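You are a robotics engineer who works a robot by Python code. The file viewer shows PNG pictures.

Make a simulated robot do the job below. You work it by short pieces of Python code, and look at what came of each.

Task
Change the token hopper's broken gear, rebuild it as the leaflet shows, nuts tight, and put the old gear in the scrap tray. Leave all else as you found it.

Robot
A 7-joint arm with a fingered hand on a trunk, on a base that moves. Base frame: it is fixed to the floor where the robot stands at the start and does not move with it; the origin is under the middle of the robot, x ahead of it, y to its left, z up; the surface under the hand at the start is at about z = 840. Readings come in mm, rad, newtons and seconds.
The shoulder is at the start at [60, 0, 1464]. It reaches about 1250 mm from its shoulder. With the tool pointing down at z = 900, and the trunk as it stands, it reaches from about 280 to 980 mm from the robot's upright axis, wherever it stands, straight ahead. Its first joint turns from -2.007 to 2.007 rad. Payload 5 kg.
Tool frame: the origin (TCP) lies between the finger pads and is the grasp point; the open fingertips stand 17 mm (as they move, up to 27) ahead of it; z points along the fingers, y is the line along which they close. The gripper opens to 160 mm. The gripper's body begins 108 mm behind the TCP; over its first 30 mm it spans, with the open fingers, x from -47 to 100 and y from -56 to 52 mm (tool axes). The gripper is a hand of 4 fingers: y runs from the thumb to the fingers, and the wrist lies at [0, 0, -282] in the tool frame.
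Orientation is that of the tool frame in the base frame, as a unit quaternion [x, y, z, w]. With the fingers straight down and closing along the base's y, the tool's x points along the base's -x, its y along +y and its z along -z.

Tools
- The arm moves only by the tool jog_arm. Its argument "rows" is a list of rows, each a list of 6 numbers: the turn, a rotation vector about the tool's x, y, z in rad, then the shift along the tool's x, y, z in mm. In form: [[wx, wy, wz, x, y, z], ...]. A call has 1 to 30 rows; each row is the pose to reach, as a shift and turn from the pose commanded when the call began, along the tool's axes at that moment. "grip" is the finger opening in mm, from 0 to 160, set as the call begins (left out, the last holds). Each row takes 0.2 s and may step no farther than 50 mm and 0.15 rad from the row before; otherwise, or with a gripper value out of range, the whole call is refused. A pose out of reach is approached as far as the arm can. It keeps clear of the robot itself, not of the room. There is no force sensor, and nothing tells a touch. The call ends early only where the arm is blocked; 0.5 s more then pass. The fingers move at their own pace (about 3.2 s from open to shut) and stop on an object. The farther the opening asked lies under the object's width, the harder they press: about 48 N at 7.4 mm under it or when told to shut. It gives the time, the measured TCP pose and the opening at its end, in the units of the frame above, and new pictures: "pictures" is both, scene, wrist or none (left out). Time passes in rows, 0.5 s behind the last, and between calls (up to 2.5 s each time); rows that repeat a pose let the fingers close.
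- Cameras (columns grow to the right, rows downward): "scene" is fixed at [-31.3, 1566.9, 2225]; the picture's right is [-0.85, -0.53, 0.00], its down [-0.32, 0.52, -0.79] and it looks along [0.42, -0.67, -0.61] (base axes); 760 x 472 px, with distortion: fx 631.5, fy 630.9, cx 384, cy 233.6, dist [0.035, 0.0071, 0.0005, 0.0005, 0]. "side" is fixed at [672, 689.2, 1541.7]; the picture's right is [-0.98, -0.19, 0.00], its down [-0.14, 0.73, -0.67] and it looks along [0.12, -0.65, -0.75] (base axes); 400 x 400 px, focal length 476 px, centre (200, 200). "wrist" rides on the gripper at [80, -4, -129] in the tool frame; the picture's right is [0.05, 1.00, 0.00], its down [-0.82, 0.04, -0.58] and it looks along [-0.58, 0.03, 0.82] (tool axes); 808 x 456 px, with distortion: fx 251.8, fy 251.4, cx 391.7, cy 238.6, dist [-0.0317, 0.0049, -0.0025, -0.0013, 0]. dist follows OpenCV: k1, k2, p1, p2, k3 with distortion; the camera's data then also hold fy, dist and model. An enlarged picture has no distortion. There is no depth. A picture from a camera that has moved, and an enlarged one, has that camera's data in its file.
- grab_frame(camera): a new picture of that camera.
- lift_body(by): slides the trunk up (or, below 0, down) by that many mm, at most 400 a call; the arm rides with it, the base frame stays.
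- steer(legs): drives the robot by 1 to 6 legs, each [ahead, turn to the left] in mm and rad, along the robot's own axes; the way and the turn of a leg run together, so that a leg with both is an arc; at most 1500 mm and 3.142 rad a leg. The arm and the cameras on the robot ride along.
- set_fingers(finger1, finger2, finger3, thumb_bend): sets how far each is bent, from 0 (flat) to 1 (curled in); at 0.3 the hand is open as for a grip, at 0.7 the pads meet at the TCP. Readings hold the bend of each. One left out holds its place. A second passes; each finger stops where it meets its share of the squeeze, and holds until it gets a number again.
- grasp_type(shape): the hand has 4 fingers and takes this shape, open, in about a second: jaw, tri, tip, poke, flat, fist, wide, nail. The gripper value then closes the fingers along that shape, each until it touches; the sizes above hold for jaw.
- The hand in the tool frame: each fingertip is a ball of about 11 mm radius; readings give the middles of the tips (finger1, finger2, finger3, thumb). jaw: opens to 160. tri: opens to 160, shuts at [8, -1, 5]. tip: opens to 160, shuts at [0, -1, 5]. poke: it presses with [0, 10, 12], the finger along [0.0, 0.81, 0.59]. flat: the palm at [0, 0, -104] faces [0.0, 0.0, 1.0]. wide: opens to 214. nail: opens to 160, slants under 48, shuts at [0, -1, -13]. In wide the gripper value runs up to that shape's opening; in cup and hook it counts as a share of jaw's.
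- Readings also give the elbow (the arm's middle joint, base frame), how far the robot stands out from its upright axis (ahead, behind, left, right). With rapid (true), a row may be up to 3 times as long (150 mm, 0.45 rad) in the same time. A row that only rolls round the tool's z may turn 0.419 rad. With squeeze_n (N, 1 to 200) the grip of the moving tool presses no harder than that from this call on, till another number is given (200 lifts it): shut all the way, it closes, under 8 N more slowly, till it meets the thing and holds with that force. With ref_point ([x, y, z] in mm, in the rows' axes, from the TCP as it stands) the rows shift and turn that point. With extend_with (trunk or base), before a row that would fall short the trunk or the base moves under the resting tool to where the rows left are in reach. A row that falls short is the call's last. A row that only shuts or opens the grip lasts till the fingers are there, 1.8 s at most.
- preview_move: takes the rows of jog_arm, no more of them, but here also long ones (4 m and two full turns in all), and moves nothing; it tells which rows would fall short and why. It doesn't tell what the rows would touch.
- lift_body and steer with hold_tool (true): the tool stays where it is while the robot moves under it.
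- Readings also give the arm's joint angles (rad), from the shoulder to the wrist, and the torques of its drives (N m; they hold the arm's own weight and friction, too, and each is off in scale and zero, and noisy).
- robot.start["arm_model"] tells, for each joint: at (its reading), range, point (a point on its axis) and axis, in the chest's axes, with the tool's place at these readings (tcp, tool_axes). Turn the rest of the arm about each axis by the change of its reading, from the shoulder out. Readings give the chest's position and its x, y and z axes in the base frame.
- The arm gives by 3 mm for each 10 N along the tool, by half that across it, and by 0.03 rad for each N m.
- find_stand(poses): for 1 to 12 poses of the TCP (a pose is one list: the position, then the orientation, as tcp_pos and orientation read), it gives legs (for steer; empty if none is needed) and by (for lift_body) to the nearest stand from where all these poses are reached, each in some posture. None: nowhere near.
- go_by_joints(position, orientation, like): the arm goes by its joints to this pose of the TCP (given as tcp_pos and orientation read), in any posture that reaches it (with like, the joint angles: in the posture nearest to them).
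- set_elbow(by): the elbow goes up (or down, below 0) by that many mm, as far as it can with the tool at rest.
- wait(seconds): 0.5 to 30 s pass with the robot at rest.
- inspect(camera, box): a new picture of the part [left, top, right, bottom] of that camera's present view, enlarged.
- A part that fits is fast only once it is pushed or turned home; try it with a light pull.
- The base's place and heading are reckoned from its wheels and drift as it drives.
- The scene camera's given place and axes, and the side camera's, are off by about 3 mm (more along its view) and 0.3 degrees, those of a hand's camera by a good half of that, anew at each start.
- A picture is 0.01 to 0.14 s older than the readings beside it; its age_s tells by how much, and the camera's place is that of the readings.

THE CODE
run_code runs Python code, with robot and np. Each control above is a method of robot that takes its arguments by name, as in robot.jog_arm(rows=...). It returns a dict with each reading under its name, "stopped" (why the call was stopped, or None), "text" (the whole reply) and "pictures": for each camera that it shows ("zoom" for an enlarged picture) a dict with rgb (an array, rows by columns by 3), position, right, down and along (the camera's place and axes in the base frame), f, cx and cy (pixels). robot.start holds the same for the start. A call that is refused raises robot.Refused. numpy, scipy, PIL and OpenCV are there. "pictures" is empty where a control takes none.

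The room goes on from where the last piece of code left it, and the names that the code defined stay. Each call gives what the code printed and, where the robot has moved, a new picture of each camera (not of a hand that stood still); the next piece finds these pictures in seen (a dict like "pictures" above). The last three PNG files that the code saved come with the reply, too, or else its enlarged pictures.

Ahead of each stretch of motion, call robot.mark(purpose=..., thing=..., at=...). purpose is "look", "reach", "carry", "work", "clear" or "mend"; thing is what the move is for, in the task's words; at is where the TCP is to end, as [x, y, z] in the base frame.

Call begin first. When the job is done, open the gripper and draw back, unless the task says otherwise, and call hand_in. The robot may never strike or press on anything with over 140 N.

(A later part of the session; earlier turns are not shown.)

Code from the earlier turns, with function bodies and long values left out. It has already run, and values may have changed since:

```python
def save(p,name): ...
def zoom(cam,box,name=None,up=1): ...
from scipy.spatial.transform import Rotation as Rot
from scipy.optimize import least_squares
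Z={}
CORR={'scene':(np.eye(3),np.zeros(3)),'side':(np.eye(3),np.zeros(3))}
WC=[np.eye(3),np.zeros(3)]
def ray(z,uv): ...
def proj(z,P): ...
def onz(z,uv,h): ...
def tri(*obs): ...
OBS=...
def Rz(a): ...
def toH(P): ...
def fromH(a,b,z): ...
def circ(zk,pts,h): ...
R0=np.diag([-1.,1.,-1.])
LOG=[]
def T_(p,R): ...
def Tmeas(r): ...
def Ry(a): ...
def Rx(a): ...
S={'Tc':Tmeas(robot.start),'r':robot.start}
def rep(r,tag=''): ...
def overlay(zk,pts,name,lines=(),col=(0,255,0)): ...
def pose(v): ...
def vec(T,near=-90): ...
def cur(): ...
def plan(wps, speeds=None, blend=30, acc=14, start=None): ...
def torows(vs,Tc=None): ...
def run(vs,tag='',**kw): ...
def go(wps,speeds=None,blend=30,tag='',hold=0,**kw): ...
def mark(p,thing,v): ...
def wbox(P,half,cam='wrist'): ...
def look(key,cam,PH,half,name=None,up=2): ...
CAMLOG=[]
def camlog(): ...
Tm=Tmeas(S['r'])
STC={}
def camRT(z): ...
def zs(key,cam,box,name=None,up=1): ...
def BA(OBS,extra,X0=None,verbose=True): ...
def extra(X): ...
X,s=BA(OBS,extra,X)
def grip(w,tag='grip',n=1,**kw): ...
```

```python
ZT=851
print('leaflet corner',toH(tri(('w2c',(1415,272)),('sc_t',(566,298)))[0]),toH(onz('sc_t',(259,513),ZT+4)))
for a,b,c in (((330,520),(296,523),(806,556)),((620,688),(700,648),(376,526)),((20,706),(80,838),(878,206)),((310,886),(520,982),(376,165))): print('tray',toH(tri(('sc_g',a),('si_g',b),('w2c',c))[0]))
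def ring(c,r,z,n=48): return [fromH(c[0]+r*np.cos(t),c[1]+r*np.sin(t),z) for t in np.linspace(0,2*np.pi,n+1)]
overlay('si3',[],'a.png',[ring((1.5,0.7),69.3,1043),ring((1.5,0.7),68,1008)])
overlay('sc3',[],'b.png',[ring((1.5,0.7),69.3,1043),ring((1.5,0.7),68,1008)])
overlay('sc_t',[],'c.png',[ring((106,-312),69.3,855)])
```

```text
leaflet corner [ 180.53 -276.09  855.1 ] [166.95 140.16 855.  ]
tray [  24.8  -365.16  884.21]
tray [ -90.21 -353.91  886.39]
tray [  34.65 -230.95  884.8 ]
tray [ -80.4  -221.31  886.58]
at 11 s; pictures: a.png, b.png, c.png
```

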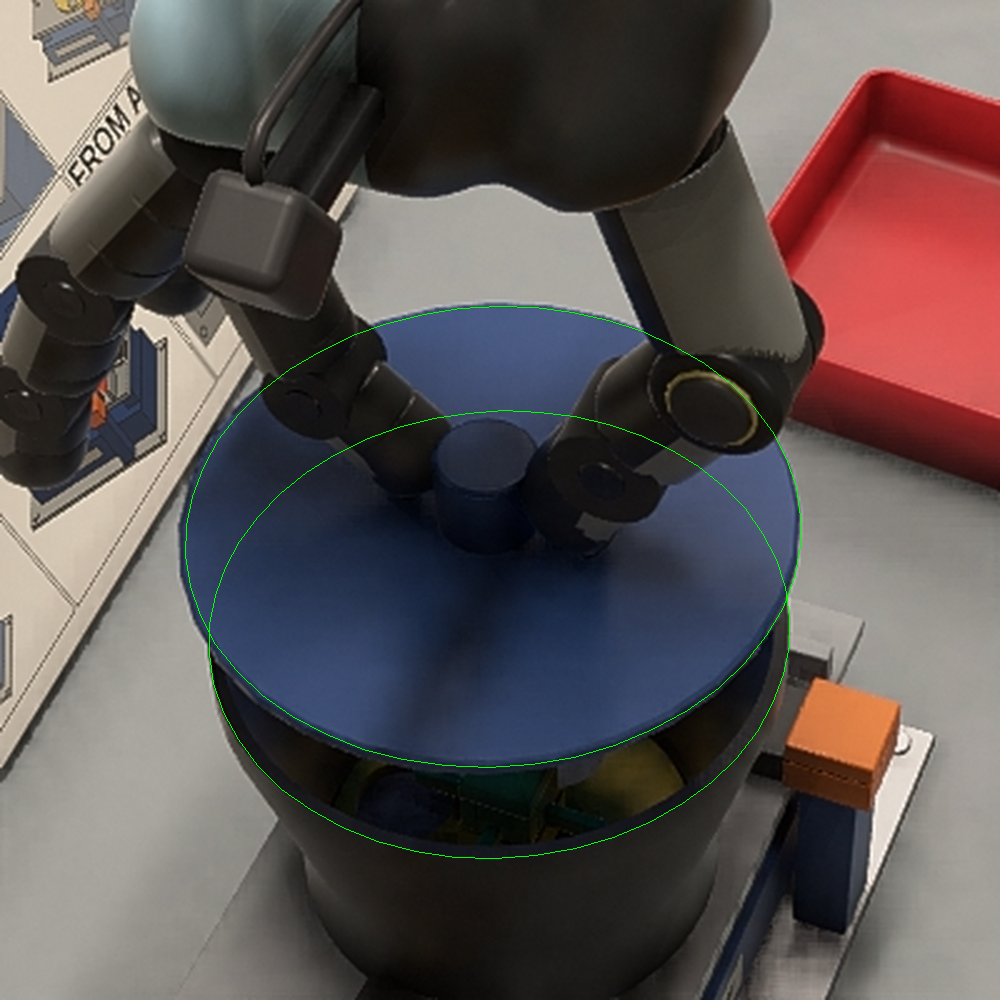

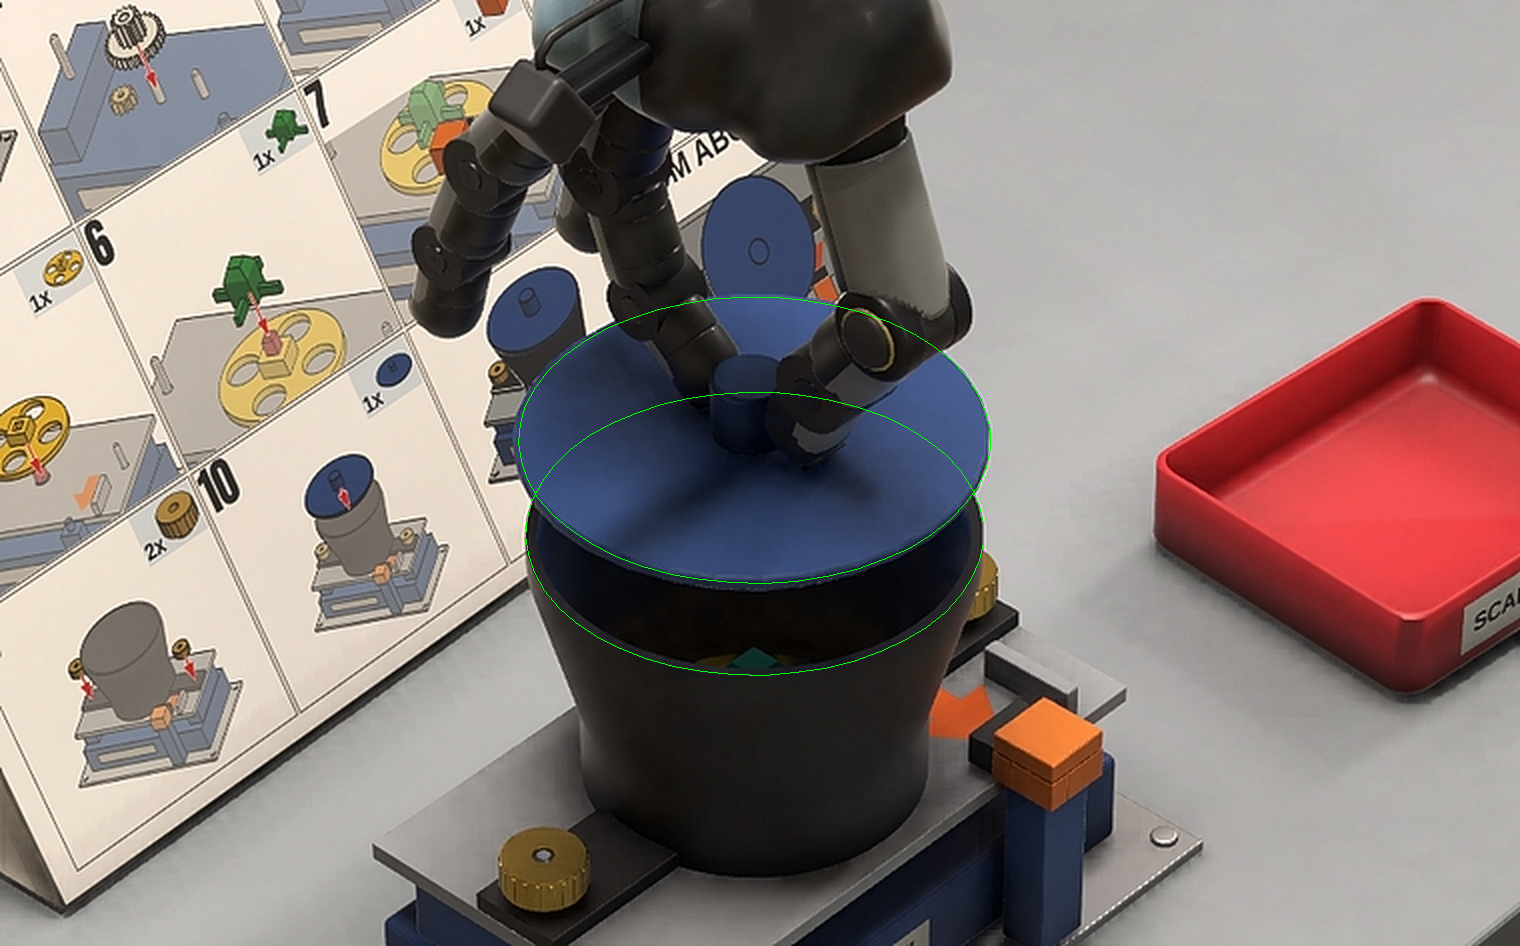

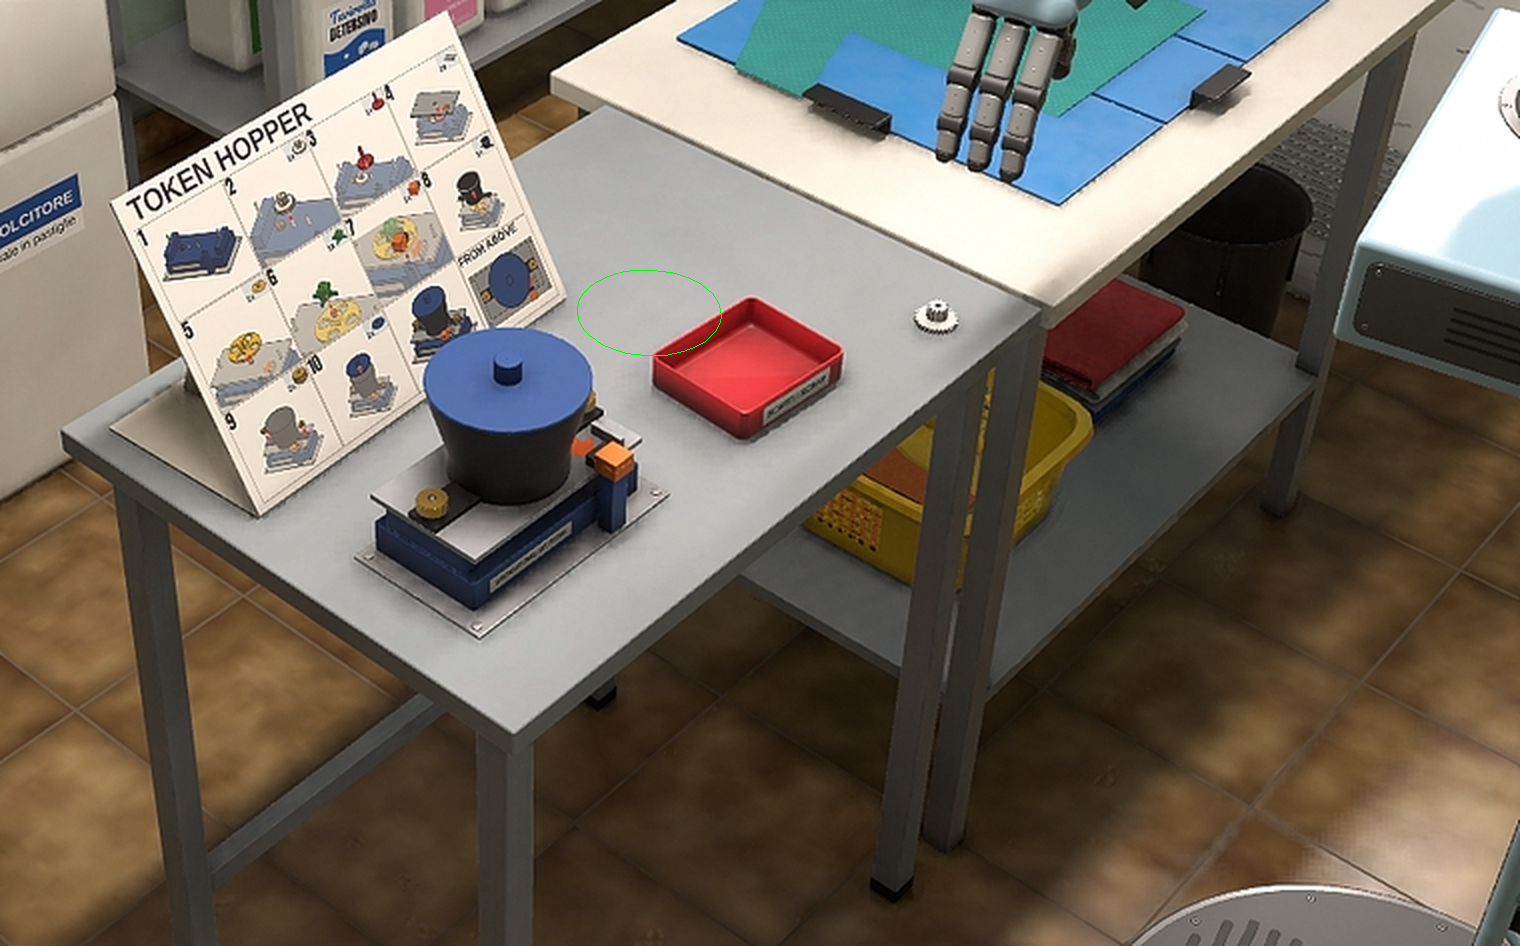

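```python
mark('carry','token hopper lid',(113,-320,881))
go([(45,-170,1062,-105),(113,-320,960,-125),(113,-320,881,-125)],speeds=[45,45,22],blend=[70,40],tag='lid down'); camlog()
zs('w4','wrist',[0,0,808,456],'a.png',2)
look('sc4','scene',(113,-320,870),40,None); look('si4','side',(113,-320,870),50,None,2.5)
overlay('sc4',[],'b.png',[ring((112,-320),69.3,862)])
overlay('si4',[],'c.png',[ring((112,-320),69.3,862)])
```

```text
[lid down] t=14.0 H=[ 114.12 -320.34  879.8 ] dpH=[ 1.12 -0.34 -1.2 ] drH(mrad)=[-3.85  2.27  0.62] w=21.1 stop=None
    tips [[30.9, 94.8, 4.2], [-0.3, 18.8, 4.6], [-30.5, 95.9, 4.8], [-0.3, -21.5, 2.8]] 
    q [-0.096, 1.229, -0.271, 1.735, 0.937, 0.316, -0.113] tau [1.32, -43.67, -8.12, -4.45, 0.52, -0.16, 0.76] chest z 1464.5
cam in tool(meas) [  80.99   -3.63 -128.26] in cmd [  81.92   -2.61 -126.7 ]
at 14 s; pictures: scene, wrist, side, a.png, b.png, c.png
```

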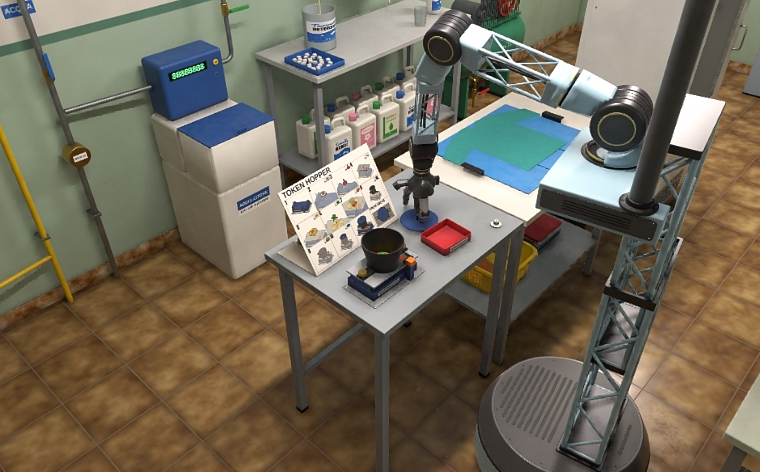

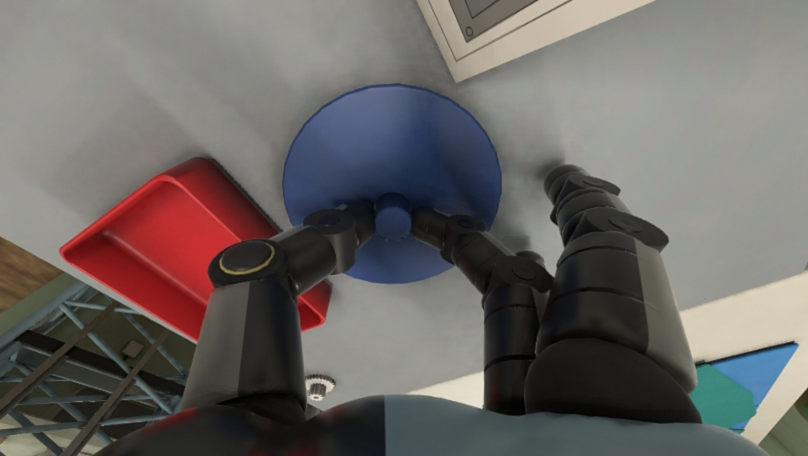

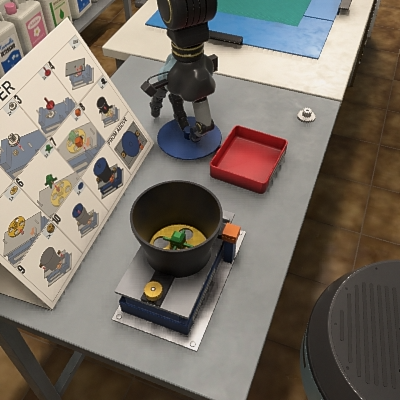

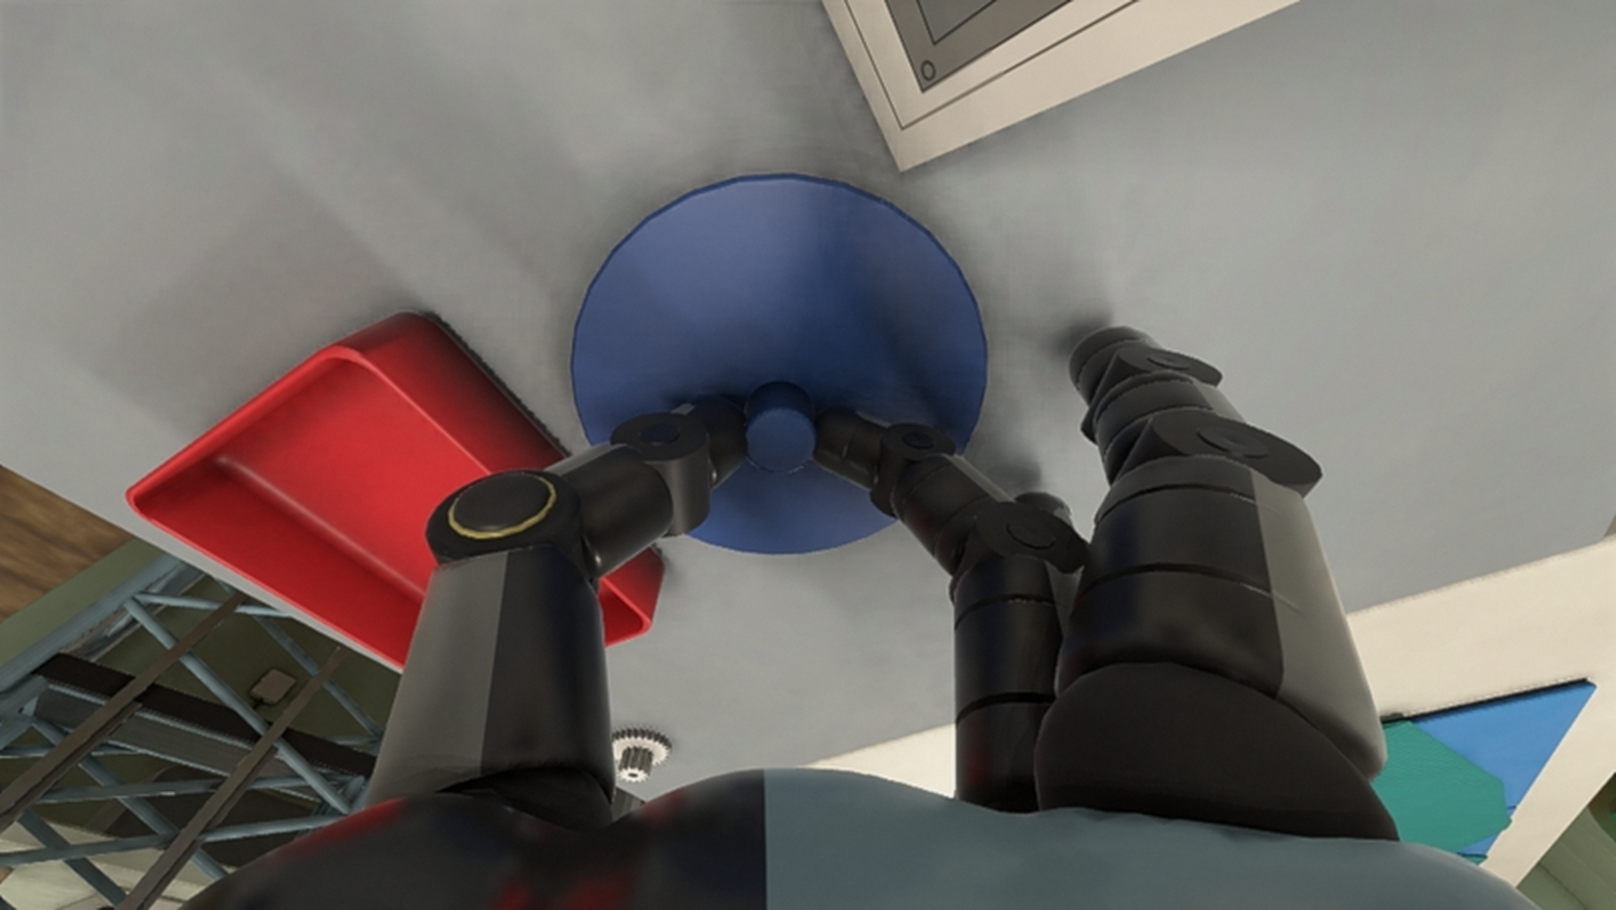

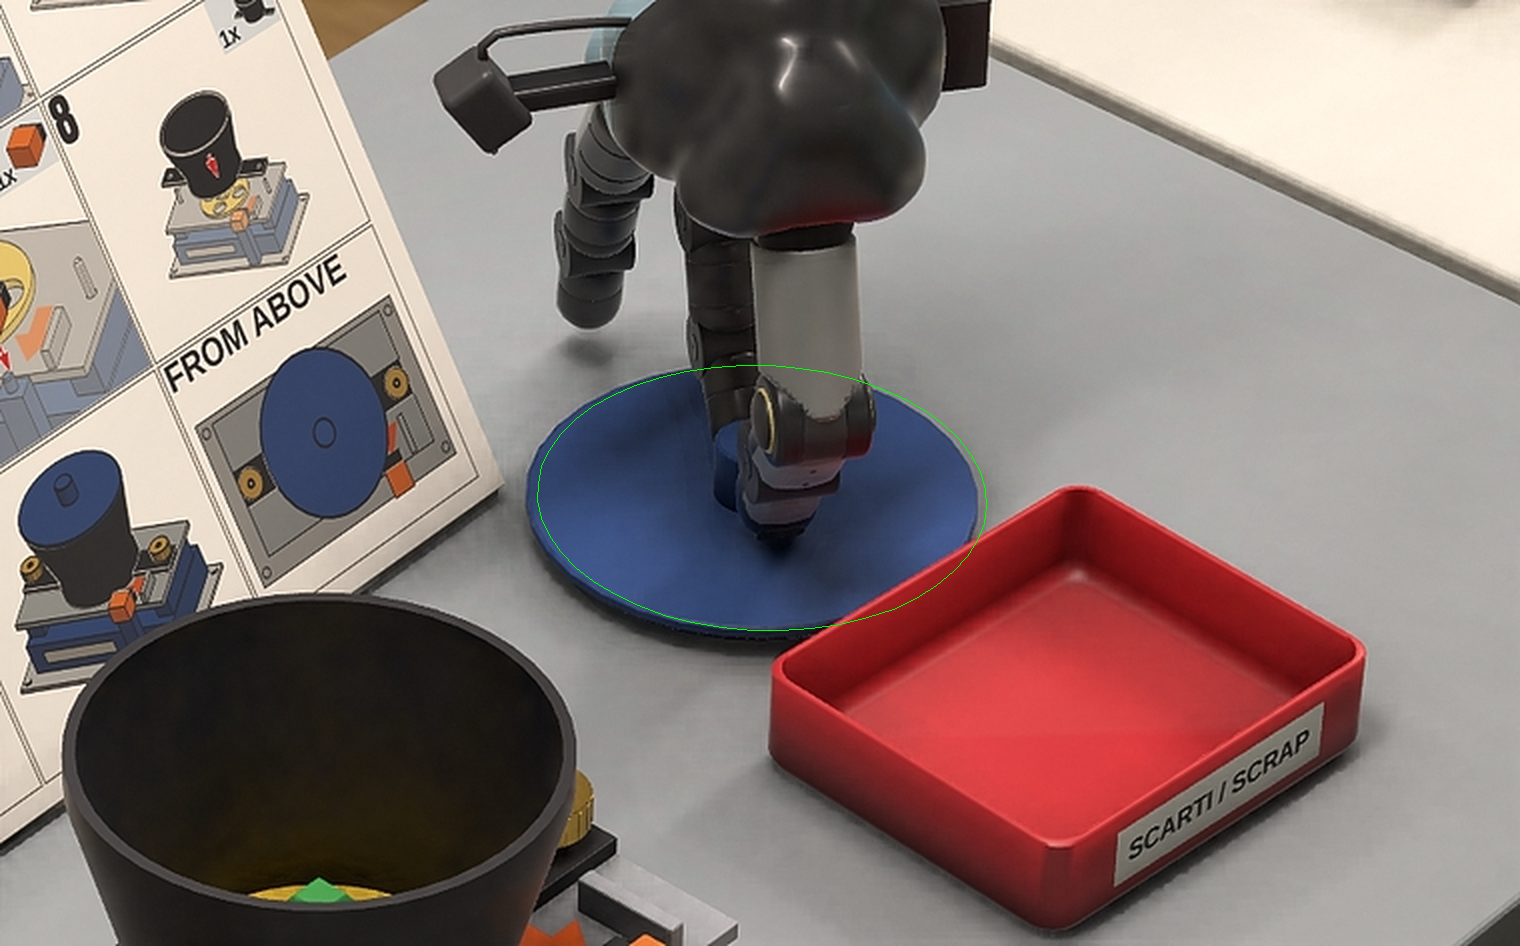

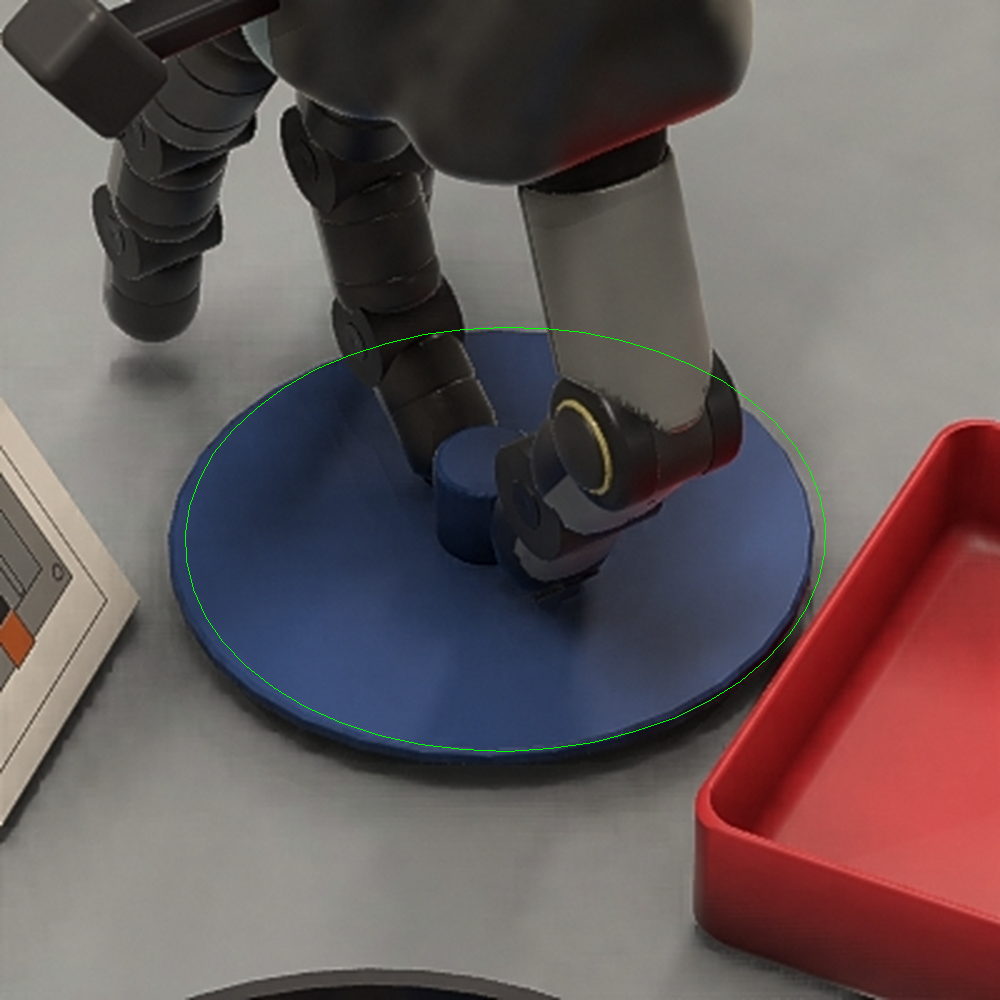

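```python
CAMT=np.array([80.3,-4.6,-128.0])
def toolray(zk,uv):
    z=Z[zk]; u,v=np.array(uv,float)/z['up']; x,y=(u-z['cx'])/z['f'],(v-z['cy'])/z['f']
    return CAMT,RCT@np.array([x,y,1.])
Rs=[Rot.from_matrix(Tm[:3,:3].T@C[:3,:3]) for _,Tm,C in CAMLOG]; RCT=Rot.concatenate(Rs).mean().as_matrix()@WC[0]
def atx(zk,uv,x):
    p,d=toolray(zk,uv); return p+d*(x-p[0])/d[0]
for n,zk,uv,x in [('thM','w3',(500,505),14),('thD','w3',(660,433),12),('f2D','w3',(920,440),11),('f2P','w3',(1030,530),12),('f1P','w3',(1212,437),42),('f1D','w3',(1190,357),41),('f1P','w4',(1235,440),42),('f1D','w4',(1168,362),41),
   ('thM50','w2',(449,515),14),('thD50','w2',(603,435),12),('f2D50','w2',(968,446),11),('f2P50','w2',(1080,545),12),('f1P50','w2',(1262,452),42),('f1D50','w2',(1255,381),41)]: print(n,atx(zk,uv,x))
def caps(w,outer):
    e=(w-24)/2
    C=[[(0,-32,-112,17),(0,-56-e*.8,-54,16),(0,-36-e*.9,-18,13),(0,-22-e,3.5,11.5)],
       [(0,32,-112,14),(0,46+e*.6,-52,14),(0,39+e*.9,-16,13),(0,20+e,5,11.5)]]
    for x in (30,-30):
        C.append([(x,32,-112,14),(x,75,-66,14),(x,103,-37,13),(x,122,-12,11.5)] if outer else [(x,32,-112,14),(x,66,-60,14),(x,86,-24,13),(x,88,6,11.5)])
    C.append([(-28,-25,-128,24),(28,-25,-128,24),(28,30,-128,24),(-28,30,-128,24),(-28,-25,-128,24)])
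    C.append([(40,-4,-135,10),(85,-4,-133,20)]); C.append([(0,0,-160,42),(0,0,-282,48)]); C.append([(-50,0,-160,15),(-50,0,-140,15)])
    P=[]
    for c in C:
        c=np.array(c,float)
        for i in range(len(c)-1): P+=[c[i]+(c[i+1]-c[i])*t for t in np.linspace(0,1,9)]
    return np.array(P)
PIN=np.array([0,-1.2,4.0])
def pinch(a,b,z,yaw,tilt=0,roll=0,pin=None):
    R=Rz(np.radians(yaw))@R0@Ry(np.radians(tilt))@Rx(np.radians(roll))
    return np.r_[np.array([a,b,z])-R@(PIN if pin is None else np.array(pin,float)),yaw,tilt,roll]
zz=np.linspace(917,1008,40); rr=np.interp(zz,[917,935,995,1008],[53,53,68,68.5])
def boxd(P,lo,hi): return np.linalg.norm(np.maximum(np.maximum(np.array(lo)-P,P-np.array(hi)),0),axis=1)
def clear(v,w):
    out=[]
    for outer in (0,1):
        c=caps(w,outer); T=pose(v); P=toH(c[:,:3]@T[:3,:3].T+T[:3,3]); r=np.hypot(P[:,0]-1.5,P[:,1]-.7)
        db=np.hypot(np.maximum(r[:,None]-rr[None],0),P[:,2][:,None]-zz[None]).min(1)-c[:,3]
        dd=boxd(P,(-58,-105,850),(61,106,917))-c[:,3]; do=np.minimum(boxd(P,(-82,-65,850),(-50,-40,939)),boxd(P,(-54,-86,900),(-20,-78,928)))-c[:,3]
        dl=((170-P[:,0])*.853+(P[:,2]-851)*.521)-c[:,3]
        out.append([db.min(),dd.min(),do.min(),dl.min()])
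    return np.min(out,0)
N1=np.array([1.55,92.8]);N2=np.array([1.7,-91.7])
for nm,N,sg in (('n1',N1,-1),('n2',N2,1)):
  for tilt in (20,30,40):
    print(nm,'tilt',tilt)
    for th in range(-75,76,15): print('   ',th,np.round(clear(pinch(*N,935.5,-90+th,sg*tilt),36),0),end='')
    print()
```

```text
thM [ 14.   -59.33 -50.86]
thD [ 12.   -33.26 -15.9 ]
f2D [ 11.    39.83 -11.84]
f2P [ 12.    54.63 -50.01]
f1P [ 42.    71.59 -58.53]
f1D [ 41.    98.72 -16.86]
f1P [ 42.    75.08 -59.22]
f1D [ 41.    90.29 -21.05]
thM50 [ 14.   -67.75 -54.56]
thD50 [ 12.   -48.01 -18.21]
f2D50 [ 11.    53.05 -13.98]
f2P50 [ 12.    63.65 -54.22]
f1P50 [ 42.    76.71 -62.82]
f1D50 [ 41.   103.88 -30.18]
n1 tilt 20
    -75 [-14.  -5.  50. 116.]    -60 [-14.  -1.  71. 101.]    -45 [-14.   6.  95.  84.]    -30 [ -7.   6. 119.  73.]    -15 [ 11.   6. 131.  70.]    0 [ 26.   6. 124.  74.]    15 [ 23.   6. 117.  83.]    30 [ 15.   6. 108.  89.]    45 [  2.   7.  98. 101.]    60 [-14.   7.  88. 120.]    75 [-16.   7.  81. 137.]
n1 tilt 30
    -75 [-14. -10.  52.  91.]    -60 [-14.  -4.  73.  98.]    -45 [-13.   6.  97.  81.]    -30 [ -0.   6. 121.  70.]    -15 [ 20.   6. 131.  67.]    0 [ 30.   6. 124.  71.]    15 [ 23.   6. 117.  82.]    30 [ 17.   6. 110.  93.]    45 [  9.   7. 101. 106.]    60 [ -4.   7.  90. 125.]    75 [-16.   7.  79. 141.]
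n1 tilt 40
    -75 [-14. -12.  55.  68.]    -60 [-14.  -8.  76.  82.]    -45 [-12.   6. 100.  78.]    -30 [  1.   6. 124.  67.]    -15 [ 22.   6. 131.  64.]    0 [ 30.   6. 124.  67.]    15 [ 24.   6. 117.  78.]    30 [ 17.   6. 111.  96.]    45 [ 10.   7. 103. 111.]    60 [  1.   7.  91. 129.]    75 [-13.   7.  78. 146.]
n2 tilt 20
    -75 [-16.   7.   9. 137.]    -60 [-14.   7.   3. 120.]    -45 [  2.   7.  -2. 101.]    -30 [15.  6. -4. 89.]    -15 [24.  6. -4. 83.]    0 [26.  6. -2. 73.]    15 [11.  6.  4. 70.]    30 [-6.  6.  9. 73.]    45 [-14.   6.  15.  84.]    60 [-14.  -0.  20. 101.]    75 [-14.  -5.  20. 124.]
n2 tilt 30
    -75 [-16.   7.   9. 141.]    -60 [ -4.   7.   3. 125.]    -45 [  9.   7.  -2. 106.]    -30 [17.  6. -4. 92.]    -15 [24.  6. -4. 81.]    0 [30.  6. -2. 70.]    15 [20.  6.  4. 66.]    30 [ 0.  6.  9. 70.]    45 [-13.   6.  15.  81.]    60 [-14.  -4.  20.  98.]    75 [-14. -10.  20. 120.]
n2 tilt 40
    -75 [-13.   7.   9. 146.]    -60 [  1.   7.   3. 129.]    -45 [ 11.   7.  -2. 111.]    -30 [17.  6. -4. 96.]    -15 [24.  6. -4. 78.]    0 [30.  6. -2. 67.]    15 [22.  6.  4. 64.]    30 [ 1.  6.  9. 67.]    45 [-12.   6.  15.  78.]    60 [-14.  -7.  20.  95.]    75 [-14. -12.  20. 102.]
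at 14 s; pictures: none, as the robot has not moved
```

```python
print('bend',S['r']['bend'])
for a,b in (((950,305),(1088,508)),((1026,352),(1243,364)),((935,313),(1105,512)),((1013,360),(1263,368))): P,e=tri(('sc_h',a),('w1a',b)); print('rib',toH(P),e)
print('rib base',toH(onz('w1a',(1035,490),917)),toH(onz('w1a',(1185,350),917)))
print('ear corner base',toH(onz('w1a',(803,618),917)),toH(onz('w1a',(922,502),917)),'ear top',toH(tri(('w1a',(945,508)),('sc_h',(968,276)))[0]))
print('ear1',toH(tri(('w2a',(671,240)),('si_h',(380,852)))[0]),toH(tri(('w2a',(1015,261)),('si_h',(259,812)))[0]))
def caps(w,outer):
    e=(w-21)/2
    C=[[(0,-32,-112,17),(0,-59.5-e*.6,-51-e*.25,15),(0,-33.5-e,-16-e*.15,12.5),(0,-21.5-e,3.2,11)],
       [(0,34,-112,14),(0,54.6+e*.62,-50-e*.3,13.5),(0,40+e*.9,-12-e*.15,12),(0,19+e,5,11)]]
    for x in (30,-30):
        C.append([(x,34,-112,14),(x,77,-63,13.5),(x,104,-30,12),(x,124,-12,11)] if outer else [(x,34,-112,14),(x,72,-58,13.5),(x,88,-20,12),(x,86,6,11)])
    C.append([(-28,-25,-128,24),(28,-25,-128,24),(28,30,-128,24),(-28,30,-128,24),(-28,-25,-128,24)])
    C.append([(40,-4,-135,10),(85,-4,-133,20)]); C.append([(0,0,-160,42),(0,0,-282,48)]); C.append([(-50,0,-160,15),(-50,0,-140,15)])
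    P=[]
    for c in C:
        c=np.array(c,float)
        for i in range(len(c)-1): P+=[c[i]+(c[i+1]-c[i])*t for t in np.linspace(0,1,9)]
    return np.array(P)
for tilt in (0,10,20,30,40,50):
    ok=[th for th in range(-90,91,2) if min(clear(pinch(*N1,935.5,-90+th,-tilt),w)[0] for w in (22,34))>5]
    print(tilt,min(ok),max(ok))
for tilt in (20,30):
  for nm,N,sg,a,b in (('n1',N1,-1,-24,44),('n2',N2,1,-44,24)):
    vs=plan([pinch(*N,1000,-90+a,sg*tilt)]+[pinch(*N,935.5,-90+t,sg*tilt) for t in (a,(a+b)/2,b,(a+b)/2,a)],blend=0)
    print(nm,tilt,len(vs),robot.preview_move(rows=torows(vs[::-2][::-1]))['text'])
```

```text
bend [0.27, 0.66, 0.27, 0.65]
rib [-23.26 -83.48 929.67] [0.84 0.84]
rib [-55.75 -82.6  928.84] [0.06 0.06]
rib [-22.83 -77.64 929.29] [0.25 0.25]
rib [-55.73 -77.03 928.74] [0.36 0.36]
rib base [-22.09 -79.55 917.  ] [-55.5  -79.86 917.  ]
ear corner base [  17.86 -101.97  917.  ] [ -13.56 -102.26  917.  ] ear top [ -14.07 -104.14  923.08]
ear1 [-14.16 105.29 924.37] [ 17.06 105.48 922.95]
0 0 18
10 -12 32
20 -22 42
30 -24 50
40 -26 54
50 -26 58
n1 20 32 every row is in reach
fingertips at the last pose, as now bent (base frame): [[906.0, 314.0, 924.0], [827.0, 334.0, 934.0], [874.0, 267.0, 944.0], [795.0, 357.0, 935.0]]
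n2 20 28 every row is in reach
fingertips at the last pose, as now bent (base frame): [[855.0, 102.0, 945.0], [788.0, 148.0, 934.0], [809.0, 69.0, 923.0], [765.0, 180.0, 935.0]]
n1 30 32 every row is in reach
fingertips at the last pose, as now bent (base frame): [[905.0, 312.0, 919.0], [827.0, 334.0, 934.0], [875.0, 269.0, 949.0], [795.0, 357.0, 935.0]]
n2 30 28 every row is in reach
fingertips at the last pose, as now bent (base frame): [[853.0, 101.0, 949.0], [788.0, 148.0, 934.0], [811.0, 71.0, 919.0], [765.0, 180.0, 935.0]]
at 14 s; pictures: scene, wrist, side
```

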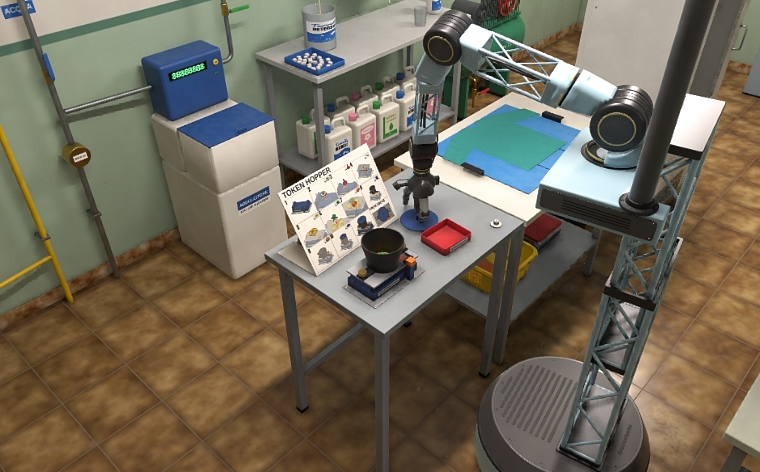

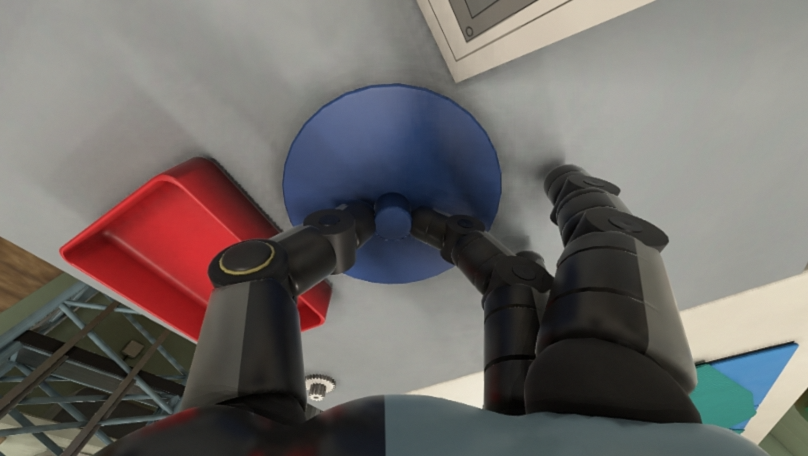

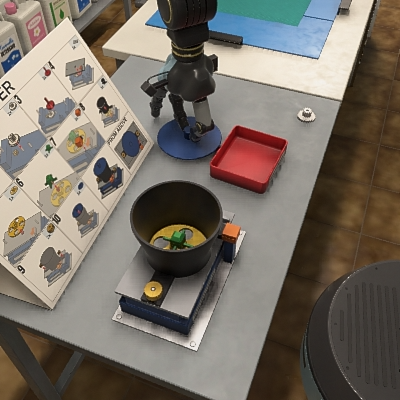

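```python
OBST={'bowl':True,'deck':True,'orange':True}
BOXES={'tray':((-94,-368,850),(38,-218,887))}
def clear(v,w):
    out=[]
    for outer in (0,1):
        c=caps(w,outer); T=pose(v); P=toH(c[:,:3]@T[:3,:3].T+T[:3,3]); r=np.hypot(P[:,0]-1.5,P[:,1]-.7); R_=c[:,3]
        db=np.hypot(np.maximum(r[:,None]-rr[None],0),P[:,2][:,None]-zz[None]).min(1)-R_ if OBST['bowl'] else R_+999
        dd=boxd(P,(-58,-105,850),(61,106,917 if OBST['deck'] else 888))-R_
        if OBST['bowl']: dd=np.minimum(dd,boxd(P,(-14,-105,900),(17,106,923))-R_)
        do=boxd(P,(-82,-65,850),(-50,-40,939 if OBST['orange'] else 930))-R_
        drib=boxd(P,(-56,-83,900),(-22.5,-77,929))-R_ if OBST['deck'] else R_+999
        dl=((170-P[:,0])*.853+(P[:,2]-851)*.521); side=np.maximum(np.maximum(-279-P[:,1],P[:,1]-142),0); dl=np.hypot(np.maximum(dl,0),side)-R_
        dt=P[:,2]-ZT-R_
        dx=np.min([boxd(P,*b) for b in BOXES.values()],0)-R_
        out.append([db.min(),dd.min(),do.min(),drib.min(),dl.min(),dt.min(),dx.min()])
    return np.min(out,0)
def chk(vs,w):
    c=np.array([clear(v,w) for v in vs]); print(len(vs),'rows; clearance bowl,deck,orange,rib,leaflet,table,boxes',np.round(c.min(0),1),c.argmin(0)); return c.min(0)
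def back(v,d):
    T=pose(v); q=np.array(v,float); q[:3]=toH(T[:3,3]-d*T[:3,2]); return q
LID=np.array([113,-320,877.5,-125,0,0])
go([LID],speeds=4,tag='lid on table')
mark('clear','token hopper lid',(113,-320,920))
grip(42,'release')
g1=pinch(*N1,937,-110,-30); pre=back(g1,28)
vs=plan([(113,-320,940,-125),(30,-130,1075,-115,-8),(5,140,1075,-110,-30),back(g1,75),pre],speeds=[30,45,45,40,25],blend=[30,80,60,20])
chk(vs,42)
mark('reach','left nut',pre)
run(vs,'pre nut1'); camlog()
zs('w5','wrist',[0,0,808,456],'a.png',2)
look('w5a','wrist',(*N1,935),45,'b.png')
look('sc5','scene',(0,70,960),40,'c.png')
```

```text
[lid on table] t=14.3 H=[ 113.92 -320.38  879.4 ] dpH=[ 0.92 -0.38  1.9 ] drH(mrad)=[-2.77  0.59  0.62] w=21.1 stop=None
    tips [[30.9, 94.8, 4.2], [-0.3, 18.8, 4.6], [-30.5, 95.9, 4.8], [-0.3, -21.5, 2.8]] 
    q [-0.094, 1.23, -0.269, 1.735, 0.937, 0.314, -0.115] tau [2.42, -38.46, -8.19, -3.3, 0.46, -0.41, 0.76] chest z 1464.6
[release] t=16.2 H=[ 113.3  -320.29  877.3 ] dpH=[ 0.3  -0.29 -0.2 ] drH(mrad)=[ 2.27  3.85 -1.99] w=34.2 stop=None
    tips [[30.2, 117.1, -8.7], [0.5, 14.8, 1.5], [-30.0, 117.1, -9.4], [0.3, -26.2, 1.1]] 
    q [-0.093, 1.234, -0.269, 1.731, 0.935, 0.319, -0.113] tau [1.91, -42.37, -7.87, -5.23, 0.55, -0.46, 0.76] chest z 1464.3
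19 rows; clearance bowl,deck,orange,rib,leaflet,table,boxes [ 17.6  30.3 128.7 127.2  38.6  19.6  30.4] [18 18  9  7  4  0  0]
[pre nut1] t=21.2 H=[  9.28 107.22 964.1 ] dpH=[ 1.13 -0.21 -0.61] drH(mrad)=[-1.43  1.12 -1.7 ] w=42.2 stop=None
    tips [[30.6, 123.8, -14.6], [0.0, 31.0, 6.3], [-30.4, 123.7, -16.0], [0.1, -33.7, 4.6]] 
    q [-0.976, 1.449, -0.668, 1.136, 0.524, 1.234, 0.892] tau [1.57, -49.17, -13.55, -7.36, -0.22, 0.62, 0.78] chest z 1464.2
cam in tool(meas) [  79.27   -4.2  -128.13] in cmd [  79.97   -2.8  -127.56]
at 21 s; pictures: scene, wrist, side, a.png, b.png, c.png
```

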